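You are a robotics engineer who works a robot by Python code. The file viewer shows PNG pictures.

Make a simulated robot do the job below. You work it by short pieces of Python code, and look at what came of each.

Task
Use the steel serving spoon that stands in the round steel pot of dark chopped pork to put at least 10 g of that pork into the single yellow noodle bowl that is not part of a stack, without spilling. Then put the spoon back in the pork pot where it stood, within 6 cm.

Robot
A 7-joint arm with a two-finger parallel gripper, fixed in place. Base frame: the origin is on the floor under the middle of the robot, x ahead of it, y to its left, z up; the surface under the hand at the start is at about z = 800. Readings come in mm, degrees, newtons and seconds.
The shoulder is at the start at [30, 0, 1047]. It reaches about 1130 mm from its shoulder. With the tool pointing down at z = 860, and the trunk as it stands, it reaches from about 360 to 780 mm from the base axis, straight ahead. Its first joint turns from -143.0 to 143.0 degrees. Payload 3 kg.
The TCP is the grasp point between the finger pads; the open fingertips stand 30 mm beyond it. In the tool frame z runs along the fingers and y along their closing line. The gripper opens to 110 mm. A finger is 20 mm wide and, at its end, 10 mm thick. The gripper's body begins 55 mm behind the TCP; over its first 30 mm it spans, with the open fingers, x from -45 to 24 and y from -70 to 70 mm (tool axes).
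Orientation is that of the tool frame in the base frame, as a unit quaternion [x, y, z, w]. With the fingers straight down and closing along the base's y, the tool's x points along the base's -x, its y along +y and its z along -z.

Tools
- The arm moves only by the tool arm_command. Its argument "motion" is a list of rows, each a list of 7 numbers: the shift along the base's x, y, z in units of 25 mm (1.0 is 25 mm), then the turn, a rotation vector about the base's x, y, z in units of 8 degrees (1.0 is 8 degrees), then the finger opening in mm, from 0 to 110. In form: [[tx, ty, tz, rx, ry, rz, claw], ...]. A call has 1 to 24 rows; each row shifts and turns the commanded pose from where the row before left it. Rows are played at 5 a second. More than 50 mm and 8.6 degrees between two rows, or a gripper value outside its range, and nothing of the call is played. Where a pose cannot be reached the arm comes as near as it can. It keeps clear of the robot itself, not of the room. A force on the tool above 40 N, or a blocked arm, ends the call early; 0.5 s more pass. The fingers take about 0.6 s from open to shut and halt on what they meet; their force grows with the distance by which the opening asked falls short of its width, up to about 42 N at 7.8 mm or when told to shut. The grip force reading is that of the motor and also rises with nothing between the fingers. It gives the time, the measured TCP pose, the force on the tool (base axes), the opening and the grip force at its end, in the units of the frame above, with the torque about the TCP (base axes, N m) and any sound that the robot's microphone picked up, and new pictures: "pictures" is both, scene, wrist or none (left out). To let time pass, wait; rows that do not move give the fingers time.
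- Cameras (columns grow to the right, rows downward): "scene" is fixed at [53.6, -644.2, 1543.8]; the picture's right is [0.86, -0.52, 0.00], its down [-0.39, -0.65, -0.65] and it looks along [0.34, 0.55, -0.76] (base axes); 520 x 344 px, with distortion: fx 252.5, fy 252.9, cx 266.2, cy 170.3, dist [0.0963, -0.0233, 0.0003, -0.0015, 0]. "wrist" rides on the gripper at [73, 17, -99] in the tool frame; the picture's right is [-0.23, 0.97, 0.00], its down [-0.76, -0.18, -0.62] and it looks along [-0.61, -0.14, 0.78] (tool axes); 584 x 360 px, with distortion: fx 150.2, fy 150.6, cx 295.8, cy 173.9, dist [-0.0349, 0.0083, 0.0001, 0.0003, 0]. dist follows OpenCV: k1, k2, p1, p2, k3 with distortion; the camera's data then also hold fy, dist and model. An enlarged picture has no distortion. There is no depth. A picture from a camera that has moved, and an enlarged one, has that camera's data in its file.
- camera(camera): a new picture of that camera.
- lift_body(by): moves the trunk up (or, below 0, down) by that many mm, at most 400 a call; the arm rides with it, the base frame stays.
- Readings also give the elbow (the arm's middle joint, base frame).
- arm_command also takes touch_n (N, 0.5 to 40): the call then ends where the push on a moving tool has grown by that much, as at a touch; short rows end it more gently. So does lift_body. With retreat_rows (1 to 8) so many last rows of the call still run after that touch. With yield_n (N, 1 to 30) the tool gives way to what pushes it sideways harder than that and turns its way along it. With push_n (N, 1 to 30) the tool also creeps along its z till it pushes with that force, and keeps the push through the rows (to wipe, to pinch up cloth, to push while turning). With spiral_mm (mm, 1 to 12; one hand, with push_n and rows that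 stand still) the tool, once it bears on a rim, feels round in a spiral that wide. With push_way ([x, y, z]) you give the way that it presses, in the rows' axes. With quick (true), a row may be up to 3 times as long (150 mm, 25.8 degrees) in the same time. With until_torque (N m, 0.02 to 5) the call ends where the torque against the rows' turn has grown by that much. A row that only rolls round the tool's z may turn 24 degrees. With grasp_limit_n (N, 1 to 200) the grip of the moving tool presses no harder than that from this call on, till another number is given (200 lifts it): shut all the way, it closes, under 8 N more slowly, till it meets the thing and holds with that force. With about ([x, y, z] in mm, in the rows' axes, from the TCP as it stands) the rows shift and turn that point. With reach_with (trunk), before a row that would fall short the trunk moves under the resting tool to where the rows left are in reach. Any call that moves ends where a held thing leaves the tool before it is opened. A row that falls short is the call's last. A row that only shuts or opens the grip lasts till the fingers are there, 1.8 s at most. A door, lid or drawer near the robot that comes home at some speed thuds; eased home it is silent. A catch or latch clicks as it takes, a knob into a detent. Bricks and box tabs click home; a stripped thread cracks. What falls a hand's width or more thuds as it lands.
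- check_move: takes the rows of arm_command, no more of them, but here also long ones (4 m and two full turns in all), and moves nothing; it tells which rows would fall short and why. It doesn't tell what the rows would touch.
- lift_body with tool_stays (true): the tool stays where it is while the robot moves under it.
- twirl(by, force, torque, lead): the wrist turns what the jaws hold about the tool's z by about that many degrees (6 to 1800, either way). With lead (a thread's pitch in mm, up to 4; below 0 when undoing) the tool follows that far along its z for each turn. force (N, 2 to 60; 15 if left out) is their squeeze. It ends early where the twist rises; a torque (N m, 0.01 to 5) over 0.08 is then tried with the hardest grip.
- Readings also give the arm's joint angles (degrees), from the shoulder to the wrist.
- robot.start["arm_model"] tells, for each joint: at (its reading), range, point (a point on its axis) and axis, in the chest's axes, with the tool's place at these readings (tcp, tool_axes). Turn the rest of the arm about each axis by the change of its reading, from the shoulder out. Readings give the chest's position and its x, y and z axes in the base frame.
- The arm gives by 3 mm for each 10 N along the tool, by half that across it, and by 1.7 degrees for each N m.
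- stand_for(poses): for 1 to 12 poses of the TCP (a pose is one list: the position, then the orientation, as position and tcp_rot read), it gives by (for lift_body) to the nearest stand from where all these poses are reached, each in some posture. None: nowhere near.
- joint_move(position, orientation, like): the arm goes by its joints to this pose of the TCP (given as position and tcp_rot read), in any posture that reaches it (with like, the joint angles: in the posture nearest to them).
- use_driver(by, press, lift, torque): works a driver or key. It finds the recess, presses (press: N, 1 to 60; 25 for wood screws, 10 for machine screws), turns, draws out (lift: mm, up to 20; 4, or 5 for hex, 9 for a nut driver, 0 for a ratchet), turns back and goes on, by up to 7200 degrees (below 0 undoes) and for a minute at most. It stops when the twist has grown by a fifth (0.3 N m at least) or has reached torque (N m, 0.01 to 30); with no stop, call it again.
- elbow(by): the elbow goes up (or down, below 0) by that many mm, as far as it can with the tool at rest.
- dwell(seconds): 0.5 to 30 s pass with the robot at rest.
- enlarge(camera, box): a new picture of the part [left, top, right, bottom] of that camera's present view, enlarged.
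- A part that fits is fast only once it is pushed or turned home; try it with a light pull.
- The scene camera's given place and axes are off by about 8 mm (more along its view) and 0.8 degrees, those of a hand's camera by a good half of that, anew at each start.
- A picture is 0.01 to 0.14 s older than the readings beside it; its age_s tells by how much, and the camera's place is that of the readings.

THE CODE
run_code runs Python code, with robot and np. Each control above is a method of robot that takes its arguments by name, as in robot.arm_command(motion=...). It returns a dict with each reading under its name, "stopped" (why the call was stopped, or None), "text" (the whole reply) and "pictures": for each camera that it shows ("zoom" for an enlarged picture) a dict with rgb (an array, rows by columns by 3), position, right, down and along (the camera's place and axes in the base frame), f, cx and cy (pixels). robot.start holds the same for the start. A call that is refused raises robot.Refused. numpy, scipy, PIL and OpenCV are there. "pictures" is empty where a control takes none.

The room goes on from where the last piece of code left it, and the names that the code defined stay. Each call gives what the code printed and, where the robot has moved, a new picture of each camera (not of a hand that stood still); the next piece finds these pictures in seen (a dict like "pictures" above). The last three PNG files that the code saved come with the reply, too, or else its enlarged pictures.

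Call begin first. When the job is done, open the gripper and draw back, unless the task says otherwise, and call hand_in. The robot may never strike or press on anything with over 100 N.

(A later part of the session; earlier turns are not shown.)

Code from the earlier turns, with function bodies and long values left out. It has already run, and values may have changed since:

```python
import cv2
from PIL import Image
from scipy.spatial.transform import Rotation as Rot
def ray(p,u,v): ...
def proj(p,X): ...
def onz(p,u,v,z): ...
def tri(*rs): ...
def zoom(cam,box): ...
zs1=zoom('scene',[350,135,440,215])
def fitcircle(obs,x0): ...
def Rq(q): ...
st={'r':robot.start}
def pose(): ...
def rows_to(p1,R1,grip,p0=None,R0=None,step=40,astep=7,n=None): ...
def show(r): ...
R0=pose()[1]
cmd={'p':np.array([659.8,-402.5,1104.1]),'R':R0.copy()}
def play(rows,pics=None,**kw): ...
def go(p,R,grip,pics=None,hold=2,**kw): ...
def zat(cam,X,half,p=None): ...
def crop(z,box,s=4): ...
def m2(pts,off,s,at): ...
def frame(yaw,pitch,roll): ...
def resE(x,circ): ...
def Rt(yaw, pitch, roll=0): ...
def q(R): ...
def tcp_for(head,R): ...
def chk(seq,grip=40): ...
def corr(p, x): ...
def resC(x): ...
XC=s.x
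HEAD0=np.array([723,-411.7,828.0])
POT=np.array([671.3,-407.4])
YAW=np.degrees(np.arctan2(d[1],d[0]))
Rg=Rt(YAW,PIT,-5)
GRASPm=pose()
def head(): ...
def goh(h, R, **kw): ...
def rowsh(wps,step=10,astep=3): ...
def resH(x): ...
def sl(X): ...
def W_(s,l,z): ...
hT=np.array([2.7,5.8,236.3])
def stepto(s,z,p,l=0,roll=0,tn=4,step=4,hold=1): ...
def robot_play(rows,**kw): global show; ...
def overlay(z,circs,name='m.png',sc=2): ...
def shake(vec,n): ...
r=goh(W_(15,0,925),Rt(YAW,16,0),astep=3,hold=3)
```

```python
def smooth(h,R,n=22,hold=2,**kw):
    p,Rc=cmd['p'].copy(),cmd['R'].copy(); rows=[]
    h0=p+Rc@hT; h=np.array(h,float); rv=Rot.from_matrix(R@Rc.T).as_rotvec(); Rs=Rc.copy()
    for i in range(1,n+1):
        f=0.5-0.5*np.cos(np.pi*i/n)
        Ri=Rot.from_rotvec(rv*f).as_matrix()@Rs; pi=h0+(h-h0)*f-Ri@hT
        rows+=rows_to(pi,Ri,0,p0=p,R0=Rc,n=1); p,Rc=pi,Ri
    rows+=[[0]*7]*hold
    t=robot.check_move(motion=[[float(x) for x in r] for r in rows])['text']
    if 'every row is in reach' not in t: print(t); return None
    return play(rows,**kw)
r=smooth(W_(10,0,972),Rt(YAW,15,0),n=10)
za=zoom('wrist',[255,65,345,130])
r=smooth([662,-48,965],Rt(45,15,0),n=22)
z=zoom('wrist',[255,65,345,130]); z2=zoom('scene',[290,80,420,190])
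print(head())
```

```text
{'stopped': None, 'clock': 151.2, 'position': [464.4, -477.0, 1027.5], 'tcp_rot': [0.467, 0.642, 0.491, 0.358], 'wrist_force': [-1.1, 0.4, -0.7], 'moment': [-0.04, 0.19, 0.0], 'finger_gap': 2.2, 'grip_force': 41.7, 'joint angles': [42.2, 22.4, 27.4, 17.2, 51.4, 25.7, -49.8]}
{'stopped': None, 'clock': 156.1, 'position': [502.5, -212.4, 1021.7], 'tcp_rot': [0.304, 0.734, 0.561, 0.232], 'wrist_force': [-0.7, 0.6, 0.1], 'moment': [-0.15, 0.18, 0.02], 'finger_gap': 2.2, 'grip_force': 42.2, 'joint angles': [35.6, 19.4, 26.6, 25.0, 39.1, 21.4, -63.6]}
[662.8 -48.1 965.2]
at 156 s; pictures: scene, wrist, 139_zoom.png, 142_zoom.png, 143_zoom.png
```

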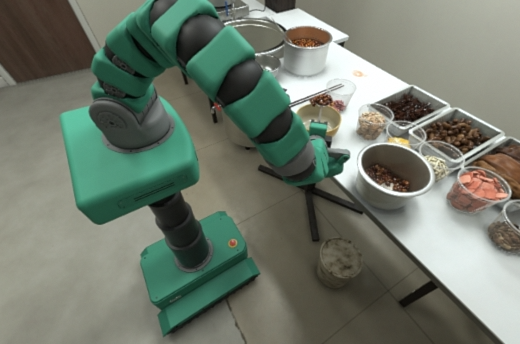

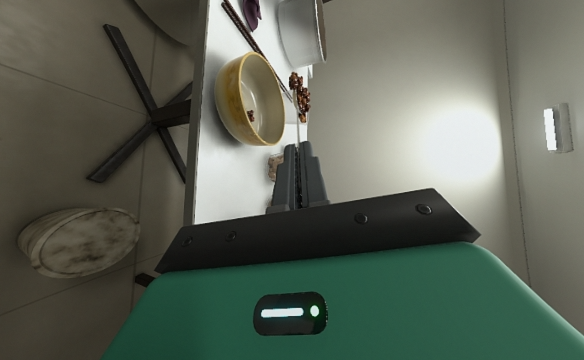

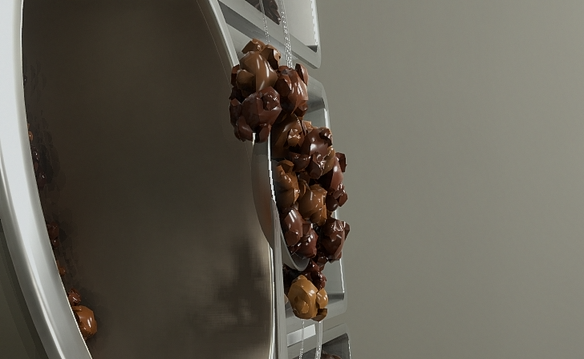

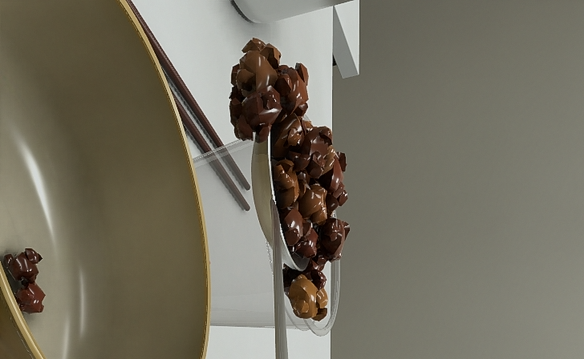

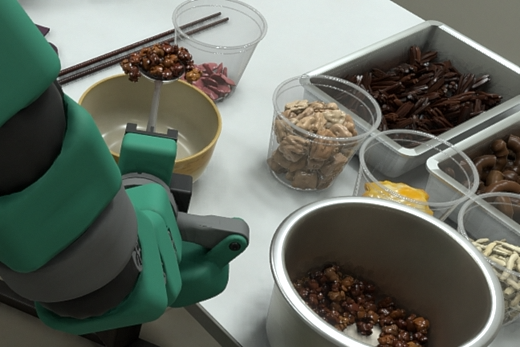

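```python
WP=(cmd['p'].copy(),cmd['R'].copy())
r=robot.dwell(seconds=3); st['r']=r; Mfull=np.array(r['moment']); print(r['moment'],r['wrist_force'])
r=smooth([660,-47,878],Rt(45,25,0),n=14,hold=1)
r=smooth([654,-40,875],Rt(45,32,105),n=22)
r=robot.dwell(seconds=1); st['r']=r; show(r)
z1=zoom('wrist',[230,40,380,150])
```

```text
[-0.13, 0.17, -0.01] [0.3, 0.1, -0.6]
{'stopped': None, 'clock': 162.6, 'position': [509.3, -202.0, 971.6], 'tcp_rot': [0.321, 0.78, 0.496, 0.206], 'wrist_force': [0.3, -0.2, -0.6], 'moment': [-0.13, 0.13, 0.03], 'finger_gap': 2.2, 'grip_force': 42.4, 'joint angles': [32.3, 19.8, 26.0, 25.3, 39.2, 17.9, -63.9]}
{'stopped': None, 'clock': 167.8, 'position': [508.3, -178.9, 998.4], 'tcp_rot': [0.845, 0.228, 0.419, -0.242], 'wrist_force': [0.9, 0.4, -1.0], 'moment': [-0.08, 0.04, 0.03], 'finger_gap': 2.4, 'grip_force': 41.8, 'joint angles': [42.5, 17.2, 9.3, 28.8, 66.1, 16.9, 32.6]}
{'stopped': None, 'clock': 169.1, 'position': [508.0, -178.4, 998.5], 'tcp_rot': [0.845, 0.228, 0.419, -0.242], 'wrist_force': [0.3, 0.6, -0.5], 'moment': [-0.04, 0.02, -0.02], 'finger_gap': 2.4, 'grip_force': 42.3, 'joint angles': [42.5, 17.2, 9.4, 28.8, 66.1, 16.8, 32.5]}
at 169 s; pictures: scene, wrist, 151_zoom.png
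```

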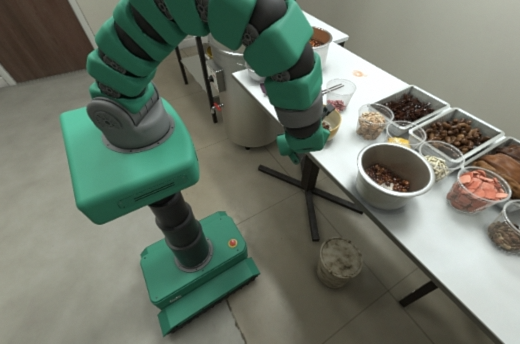

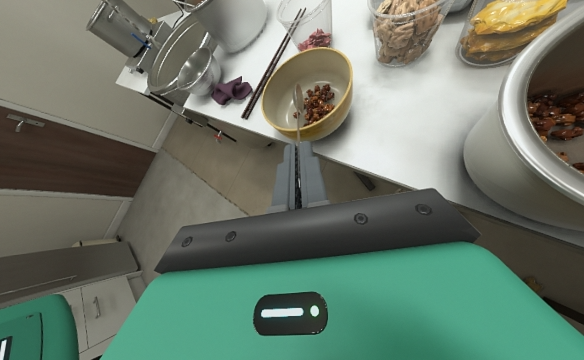

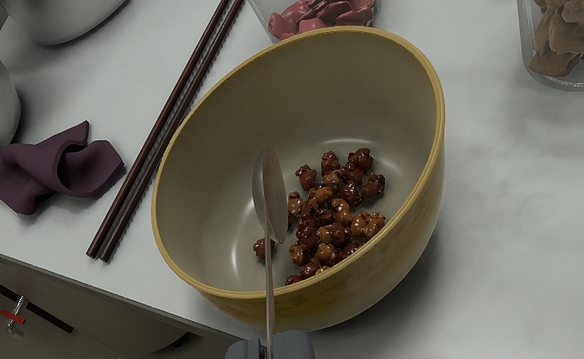

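```python
r=smooth([660,-47,895],Rt(45,27,0),n=22,hold=0)
r=smooth([662,-48,965],Rt(45,15,0),n=10)
Ms=[]
for i in range(3):
    r=robot.dwell(seconds=2); st['r']=r; Ms.append(r['moment']); print(r['moment'],r['wrist_force'])
dM=Mfull-np.mean(Ms,0); arm=np.linalg.norm((head()-pose()[0])[:2])/1000
print('grams',np.linalg.norm(dM[:2])/arm/9.81*1000)
z=zoom('wrist',[200,40,340,160]); z2=zoom('scene',[290,80,420,190])
```

```text
{'stopped': None, 'clock': 174.0, 'position': [512.5, -199.8, 996.1], 'tcp_rot': [0.324, 0.789, 0.482, 0.202], 'wrist_force': [0.6, -0.5, -0.7], 'moment': [-0.05, 0.03, 0.05], 'finger_gap': 2.4, 'grip_force': 42.7, 'joint angles': [34.4, 18.3, 23.9, 26.2, 40.2, 16.7, -61.7]}
{'stopped': None, 'clock': 176.5, 'position': [502.2, -213.8, 1020.0], 'tcp_rot': [0.303, 0.734, 0.561, 0.233], 'wrist_force': [-0.2, 0.5, 0.1], 'moment': [-0.06, 0.03, 0.03], 'finger_gap': 2.4, 'grip_force': 42.0, 'joint angles': [35.4, 19.4, 26.5, 25.0, 39.2, 21.4, -63.8]}
[-0.05, 0.06, 0.01] [-0.3, -0.1, -1.0]
[-0.04, 0.06, 0.02] [0.5, -0.1, -0.4]
[-0.07, 0.05, 0.01] [-0.1, -0.7, -0.6]
grams 60.74905282320839
at 183 s; pictures: scene, wrist, 160_zoom.png, 161_zoom.png
```

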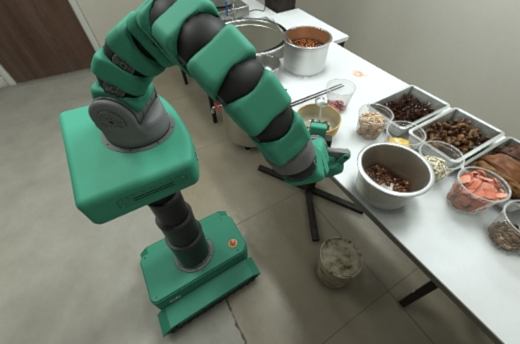

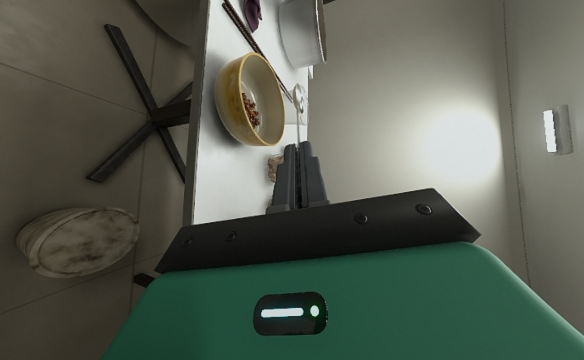

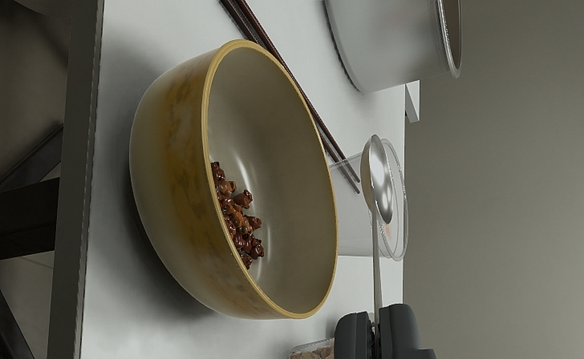

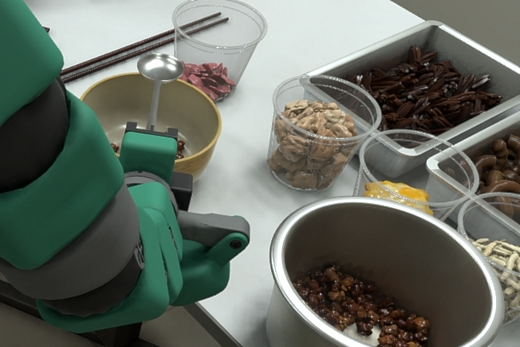

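```python
r=smooth(W_(20,-10,980),Rt(YAW,22,0),n=22,hold=0)
r=smooth(W_(10,-20,905),Rt(YAW,55,-3),n=16,hold=4)
print(sl(head()), pose()[0]-cmd['p'])
zK=zoom('wrist',[220,20,400,160])
im=cv2.resize(zK['rgb'].copy(),None,fx=2,fy=2,interpolation=cv2.INTER_CUBIC); zc=corr(zK,XC); a=np.linspace(0,2*np.pi,100)
for c,rr,zz,col in [(POT,112.6,933,(0,255,0)),(HEAD0,28,828,(0,255,255))]:
    for u,v in proj(zc,np.c_[c[0]+rr*np.cos(a),c[1]+rr*np.sin(a),np.full(100,zz)]): cv2.circle(im,(int(2*u),int(2*v)),1,col,-1)
Image.fromarray(im).save('m.png')
```

```text
{'stopped': None, 'clock': 187.4, 'position': [483.8, -480.6, 1062.8], 'tcp_rot': [0.489, 0.671, 0.449, 0.331], 'wrist_force': [-0.3, 0.1, -0.7], 'moment': [-0.02, 0.1, 0.04], 'finger_gap': 2.4, 'grip_force': 41.6, 'joint angles': [41.9, 20.2, 25.5, 17.5, 46.6, 22.9, -42.2]}
{'stopped': None, 'clock': 191.4, 'position': [556.1, -469.1, 1094.9], 'tcp_rot': [0.544, 0.784, 0.237, 0.184], 'wrist_force': [-0.1, 0.0, -0.7], 'moment': [0.0, 0.05, -0.01], 'finger_gap': 2.4, 'grip_force': 42.4, 'joint angles': [48.9, 18.1, 4.4, 16.2, 35.3, 18.4, -6.4]}
[ 11.4 -21.4 904.4] [ 1.9 -0.4 -0.4]
at 191 s; pictures: scene, wrist, m.png
```

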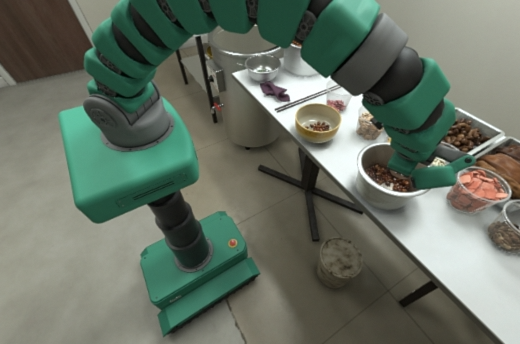

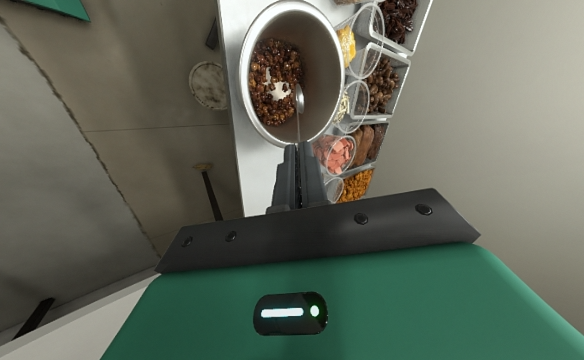

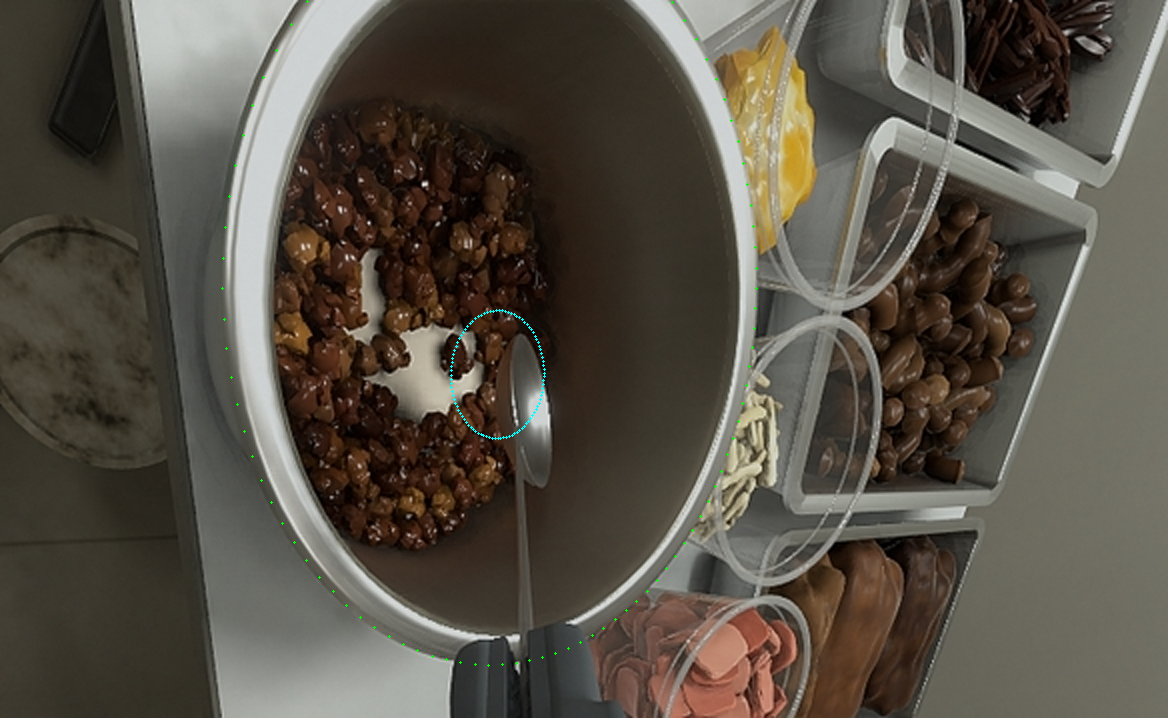

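```python
for s,z,p in [(8,860,55),(12,840,52),(24,834,47),(34,833,43.5),(42,832,41)]:
    r=stepto(s,z,p,l=-19,roll=-4)
    if r['stopped']: break
z=zoom('wrist',[240,50,360,150])
```

```text
head [  8.3 -19.8 857.8] F [0.1, 0.3, -0.9] Mtool [0.06, 0.04, 0.0] gap 2.4 None
head [ 14.1 -18.7 841.2] F [-0.5, -0.1, 0.3] Mtool [-0.33, 0.05, 0.01] gap 2.4 None
head [ 26.2 -20.4 835.1] F [-0.7, -0.2, 2.1] Mtool [-0.36, 0.03, -0.01] gap 2.4 None
head [ 35.8 -19.4 834.3] F [-1.1, -0.6, 1.2] Mtool [-0.22, 0.04, -0.01] gap 2.4 None
head [ 41.9 -19.2 833.3] F [-0.9, 0.7, 1.3] Mtool [-0.12, 0.3, -0.02] gap 2.4 None
at 202 s; pictures: scene, wrist, 174_zoom.png
```

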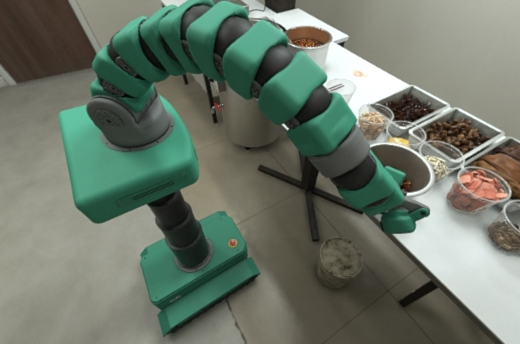

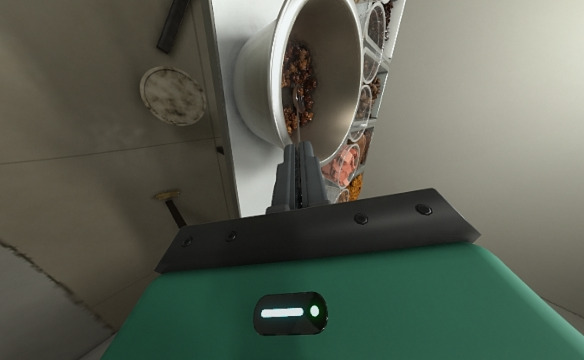

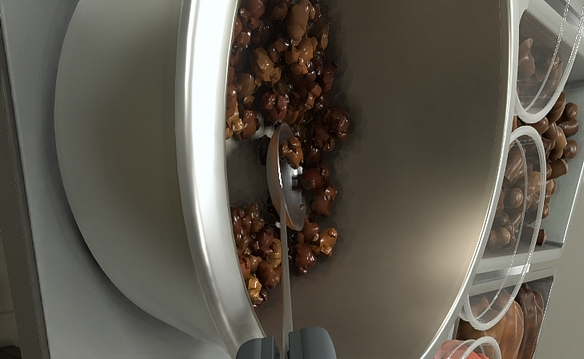

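```python
r=stepto(41,832,39.2,l=-17.5,roll=-4,tn=3,hold=3)
print(pose()[0],GRASPm[0])
r=play([[0,0,0,0,0,0,g] for g in (4,7,10,14,18,22,26,26,26,26)])
r=robot.dwell(seconds=1.5); st['r']=r; show(r)
z=zoom('wrist',[220,50,380,210])
```

```text
head [ 43.3 -17.6 832.7] F [-1.5, 0.9, 1.4] Mtool [-0.17, 0.22, 0.02] gap 2.4 None
[ 541.6 -470.6  978.5] [ 545.2 -469.9  971.2]
{'stopped': None, 'clock': 209.1, 'position': [540.7, -472.1, 978.0], 'tcp_rot': [0.506, 0.75, 0.333, 0.266], 'wrist_force': [-0.7, -0.2, 0.1], 'moment': [0.0, 0.0, 0.0], 'finger_gap': 25.8, 'grip_force': 0.1, 'joint angles': [37.4, 22.5, 19.5, 16.3, 46.7, 18.3, -37.9]}
{'stopped': None, 'clock': 210.6, 'position': [540.7, -472.1, 978.0], 'tcp_rot': [0.506, 0.75, 0.333, 0.266], 'wrist_force': [0.1, 0.4, 0.8], 'moment': [-0.02, -0.01, 0.02], 'finger_gap': 25.8, 'grip_force': 0.1, 'joint angles': [37.4, 22.5, 19.5, 16.3, 46.7, 18.3, -37.9]}
at 211 s; pictures: scene, wrist, 179_zoom.png
```

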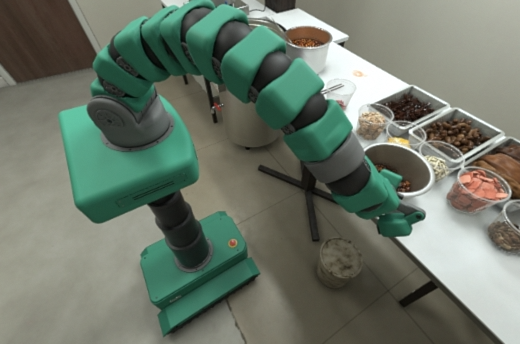

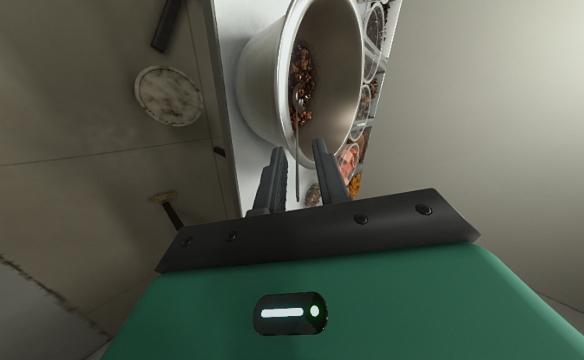

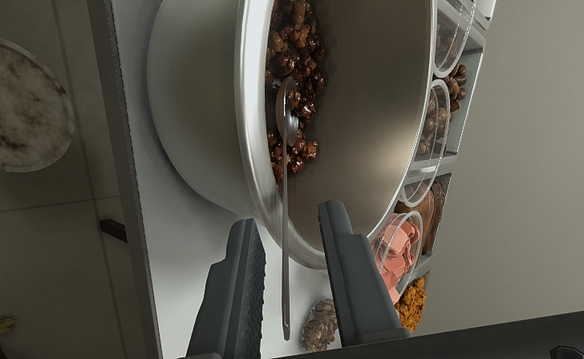

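```python
r=go(cmd['p']-70*cmd['R'][:,2],cmd['R'],26,step=8,hold=0,touch_n=4)
r=go(cmd['p']-45*cmd['R'][:,2],cmd['R'],40,step=15,hold=2)
zL=zoom('wrist',[225,55,375,165])
chk([([480,-480,1140],Rg),([630,-420,1140],R0),([659.8,-402.5,1104.1],R0),([660,-200,1110],R0)])
```

```text
{'stopped': None, 'clock': 217.8, 'position': [487.8, -487.2, 1021.1], 'tcp_rot': [0.506, 0.75, 0.333, 0.266], 'wrist_force': [0.1, 0.4, 0.0], 'moment': [0.02, 0.05, -0.01], 'finger_gap': 25.8, 'grip_force': 0.0, 'joint angles': [43.6, 20.1, 19.6, 17.6, 39.5, 18.7, -36.2]}
{'stopped': None, 'clock': 219.0, 'position': [455.8, -497.1, 1049.2], 'tcp_rot': [0.507, 0.75, 0.332, 0.265], 'wrist_force': [-0.1, -0.3, -1.5], 'moment': [0.02, -0.01, 0.0], 'finger_gap': 39.4, 'grip_force': 0.1, 'joint angles': [47.5, 18.8, 19.4, 18.1, 35.6, 19.4, -34.7]}
every row is in reach
at 219 s; pictures: scene, wrist, 183_zoom.png
```

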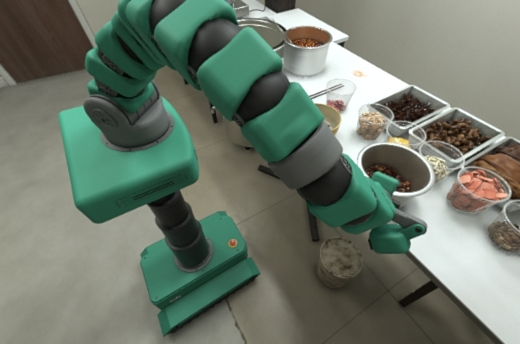

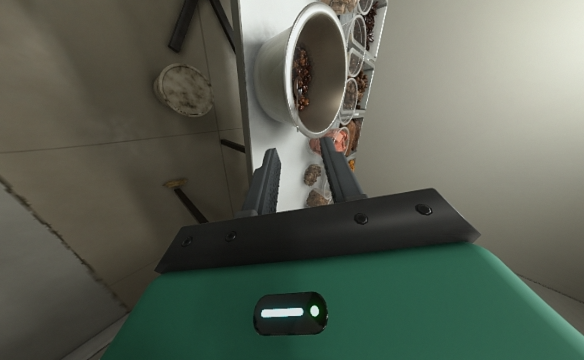

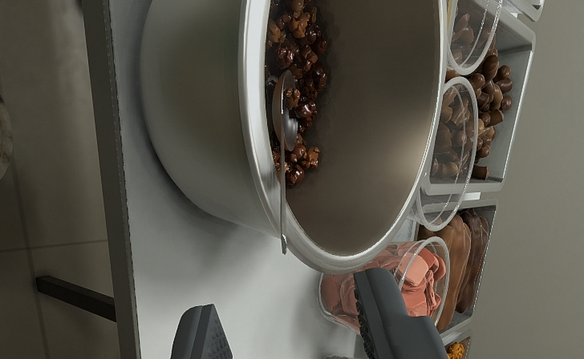

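```python
r=go([465,-490,1140],cmd['R'],60,step=25,hold=0)
r=go([620,-410,1140],R0,110,hold=0)
r=go([659.8,-402.5,1104.1],R0,110,hold=4,step=20)
zM=zoom('wrist',[180,0,400,180])
r=go([660,-220,1110],R0,110,hold=4)
zN=zoom('wrist',[60,10,480,220])
r=go([580.6,-18.5,1082.5],R0,110,hold=4)
zO=zoom('wrist',[230,85,370,195])
```

```text
{'stopped': None, 'clock': 220.3, 'position': [468.2, -491.0, 1139.8], 'tcp_rot': [0.507, 0.75, 0.333, 0.264], 'wrist_force': [-0.1, -0.2, -0.2], 'moment': [-0.01, -0.01, 0.0], 'finger_gap': 59.8, 'grip_force': 0.1, 'joint angles': [49.5, 15.9, 16.3, 18.4, 33.7, 20.2, -24.9]}
{'stopped': None, 'clock': 223.2, 'position': [621.4, -410.9, 1141.3], 'tcp_rot': [0.0, 1.0, -0.002, 0.001], 'wrist_force': [0.3, -0.2, -0.4], 'moment': [0.02, 0.0, 0.02], 'finger_gap': 109.6, 'grip_force': 0.0, 'joint angles': [51.8, 22.6, -11.1, 3.2, 8.1, 32.5, -30.0]}
{'stopped': None, 'clock': 224.6, 'position': [660.4, -402.8, 1103.6], 'tcp_rot': [0.0, 1.0, -0.002, 0.002], 'wrist_force': [-0.2, -1.1, -0.6], 'moment': [0.0, 0.04, -0.03], 'finger_gap': 109.6, 'grip_force': 0.1, 'joint angles': [42.8, 26.1, -6.7, -0.9, 2.8, 34.9, -28.9]}
{'stopped': None, 'clock': 226.5, 'position': [663.0, -220.8, 1111.6], 'tcp_rot': [-0.004, 1.0, -0.001, 0.0], 'wrist_force': [-0.3, -0.2, 0.5], 'moment': [0.0, 0.01, -0.01], 'finger_gap': 109.6, 'grip_force': 0.0, 'joint angles': [36.8, 18.0, -12.5, 10.4, 14.4, 27.2, -18.6]}
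{'stopped': None, 'clock': 228.6, 'position': [581.1, -18.6, 1083.2], 'tcp_rot': [-0.004, 1.0, -0.001, 0.001], 'wrist_force': [0.4, 0.1, -0.5], 'moment': [0.0, 0.0, 0.01], 'finger_gap': 109.6, 'grip_force': 0.1, 'joint angles': [16.6, 11.2, -15.1, 21.3, 28.7, 20.1, -14.3]}
at 229 s; pictures: scene, wrist, 189_zoom.png, 191_zoom.png, 193_zoom.png
```

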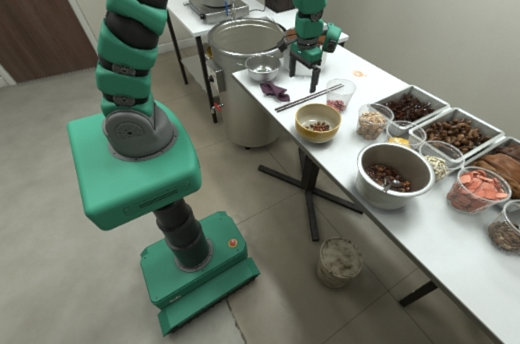

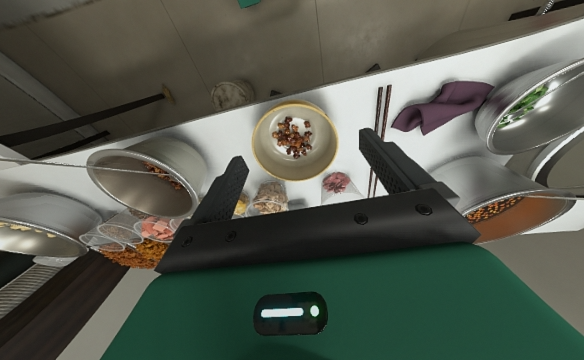

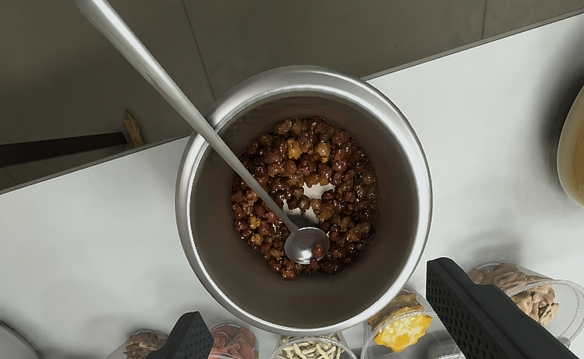

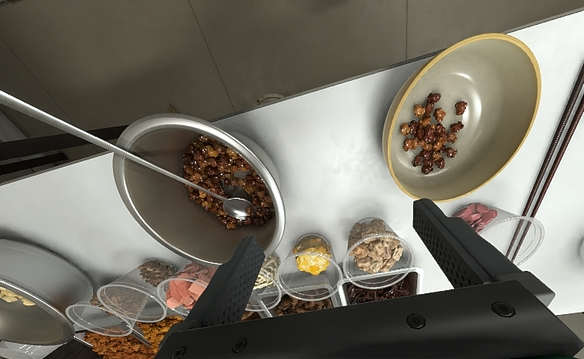

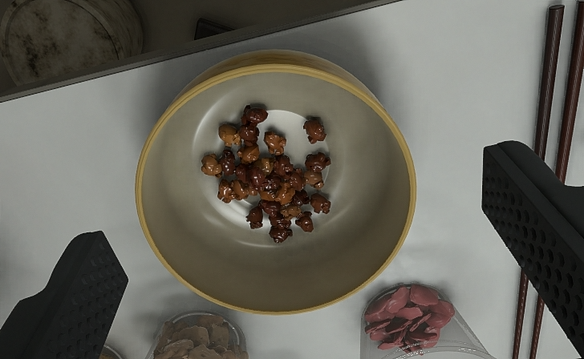

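```python
r=robot.dwell(seconds=4); st['r']=r
X,e=tri(ray(corr(zM,XC),307,245),ray(corr(zN,XC),238,208)); print('head',X,e,np.linalg.norm(X-HEAD0))
zs3=zoom('scene',[350,135,440,215])
s1=robot.camera(camera='scene')['pictures']['scene']['rgb']; s0=robot.start['pictures']['scene']['rgb']
d=np.abs(cv2.GaussianBlur(s1,(3,3),0).astype(int)-cv2.GaussianBlur(s0,(3,3),0).astype(int)).max(2)
W=Image.new('RGB',(1040,1035)); W.paste(Image.fromarray(zs1['rgb']),(0,0)); W.paste(Image.fromarray(zs3['rgb']),(520,0))
W.paste(Image.fromarray(np.clip(d*4,0,255).astype(np.uint8)).resize((1040,688)).convert('RGB'),(0,347)); W.save('m.png')
```

```text
head [ 711.3 -412.7  837.4] [0.1, 0.1] 15.028480759442548
at 233 s; pictures: scene, wrist, m.png
```

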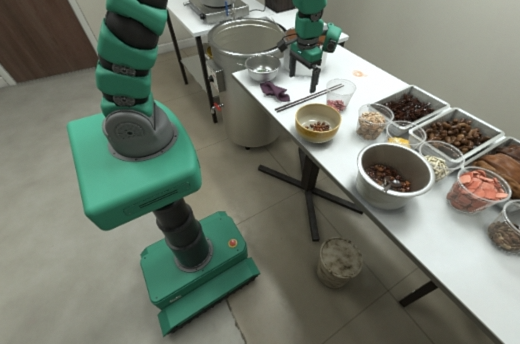

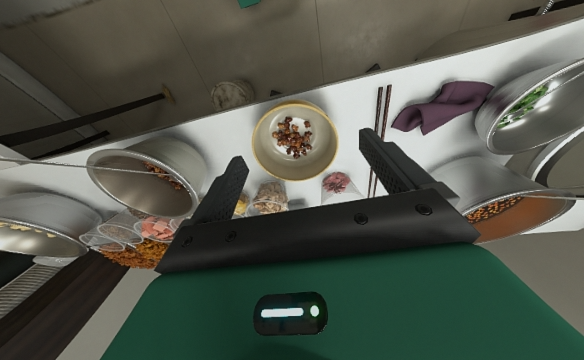

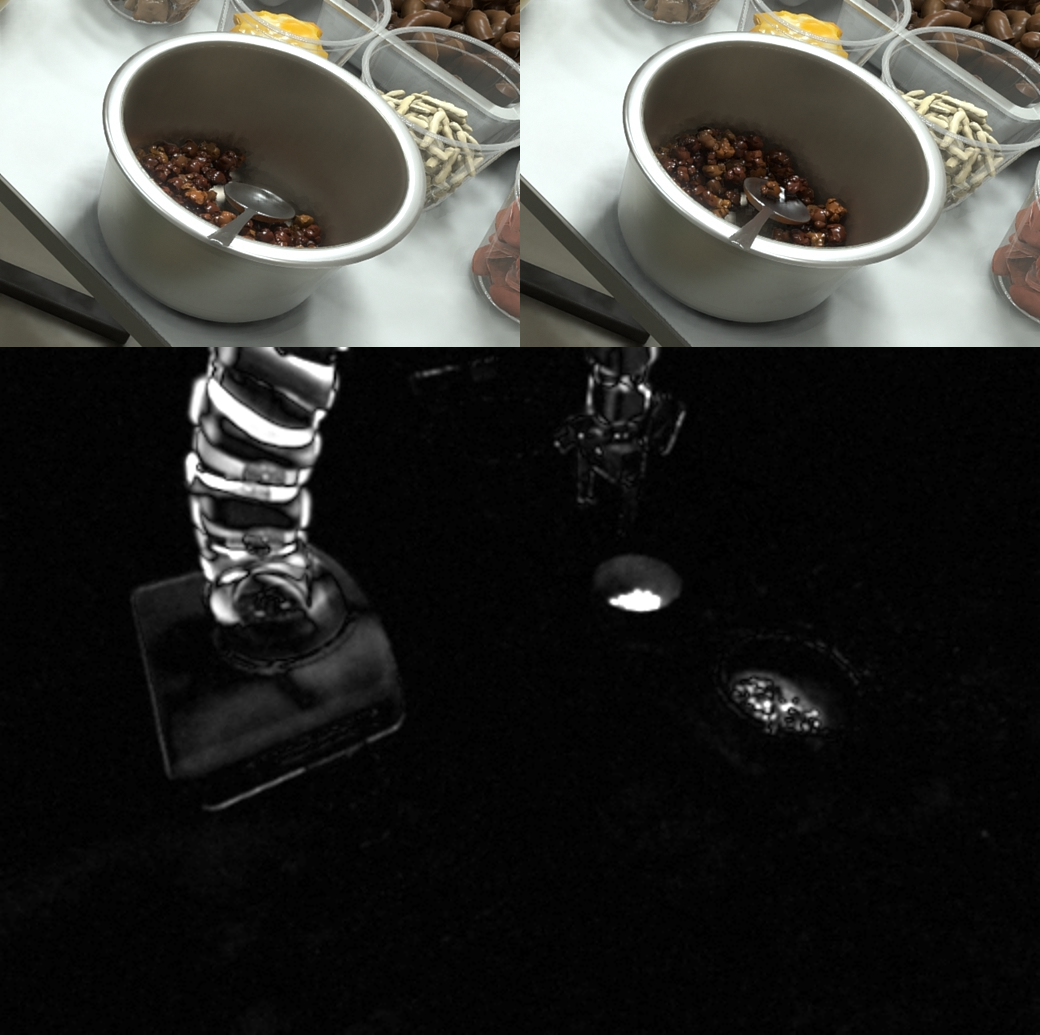

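Request:
hand_in()

```text
Handed in.
```

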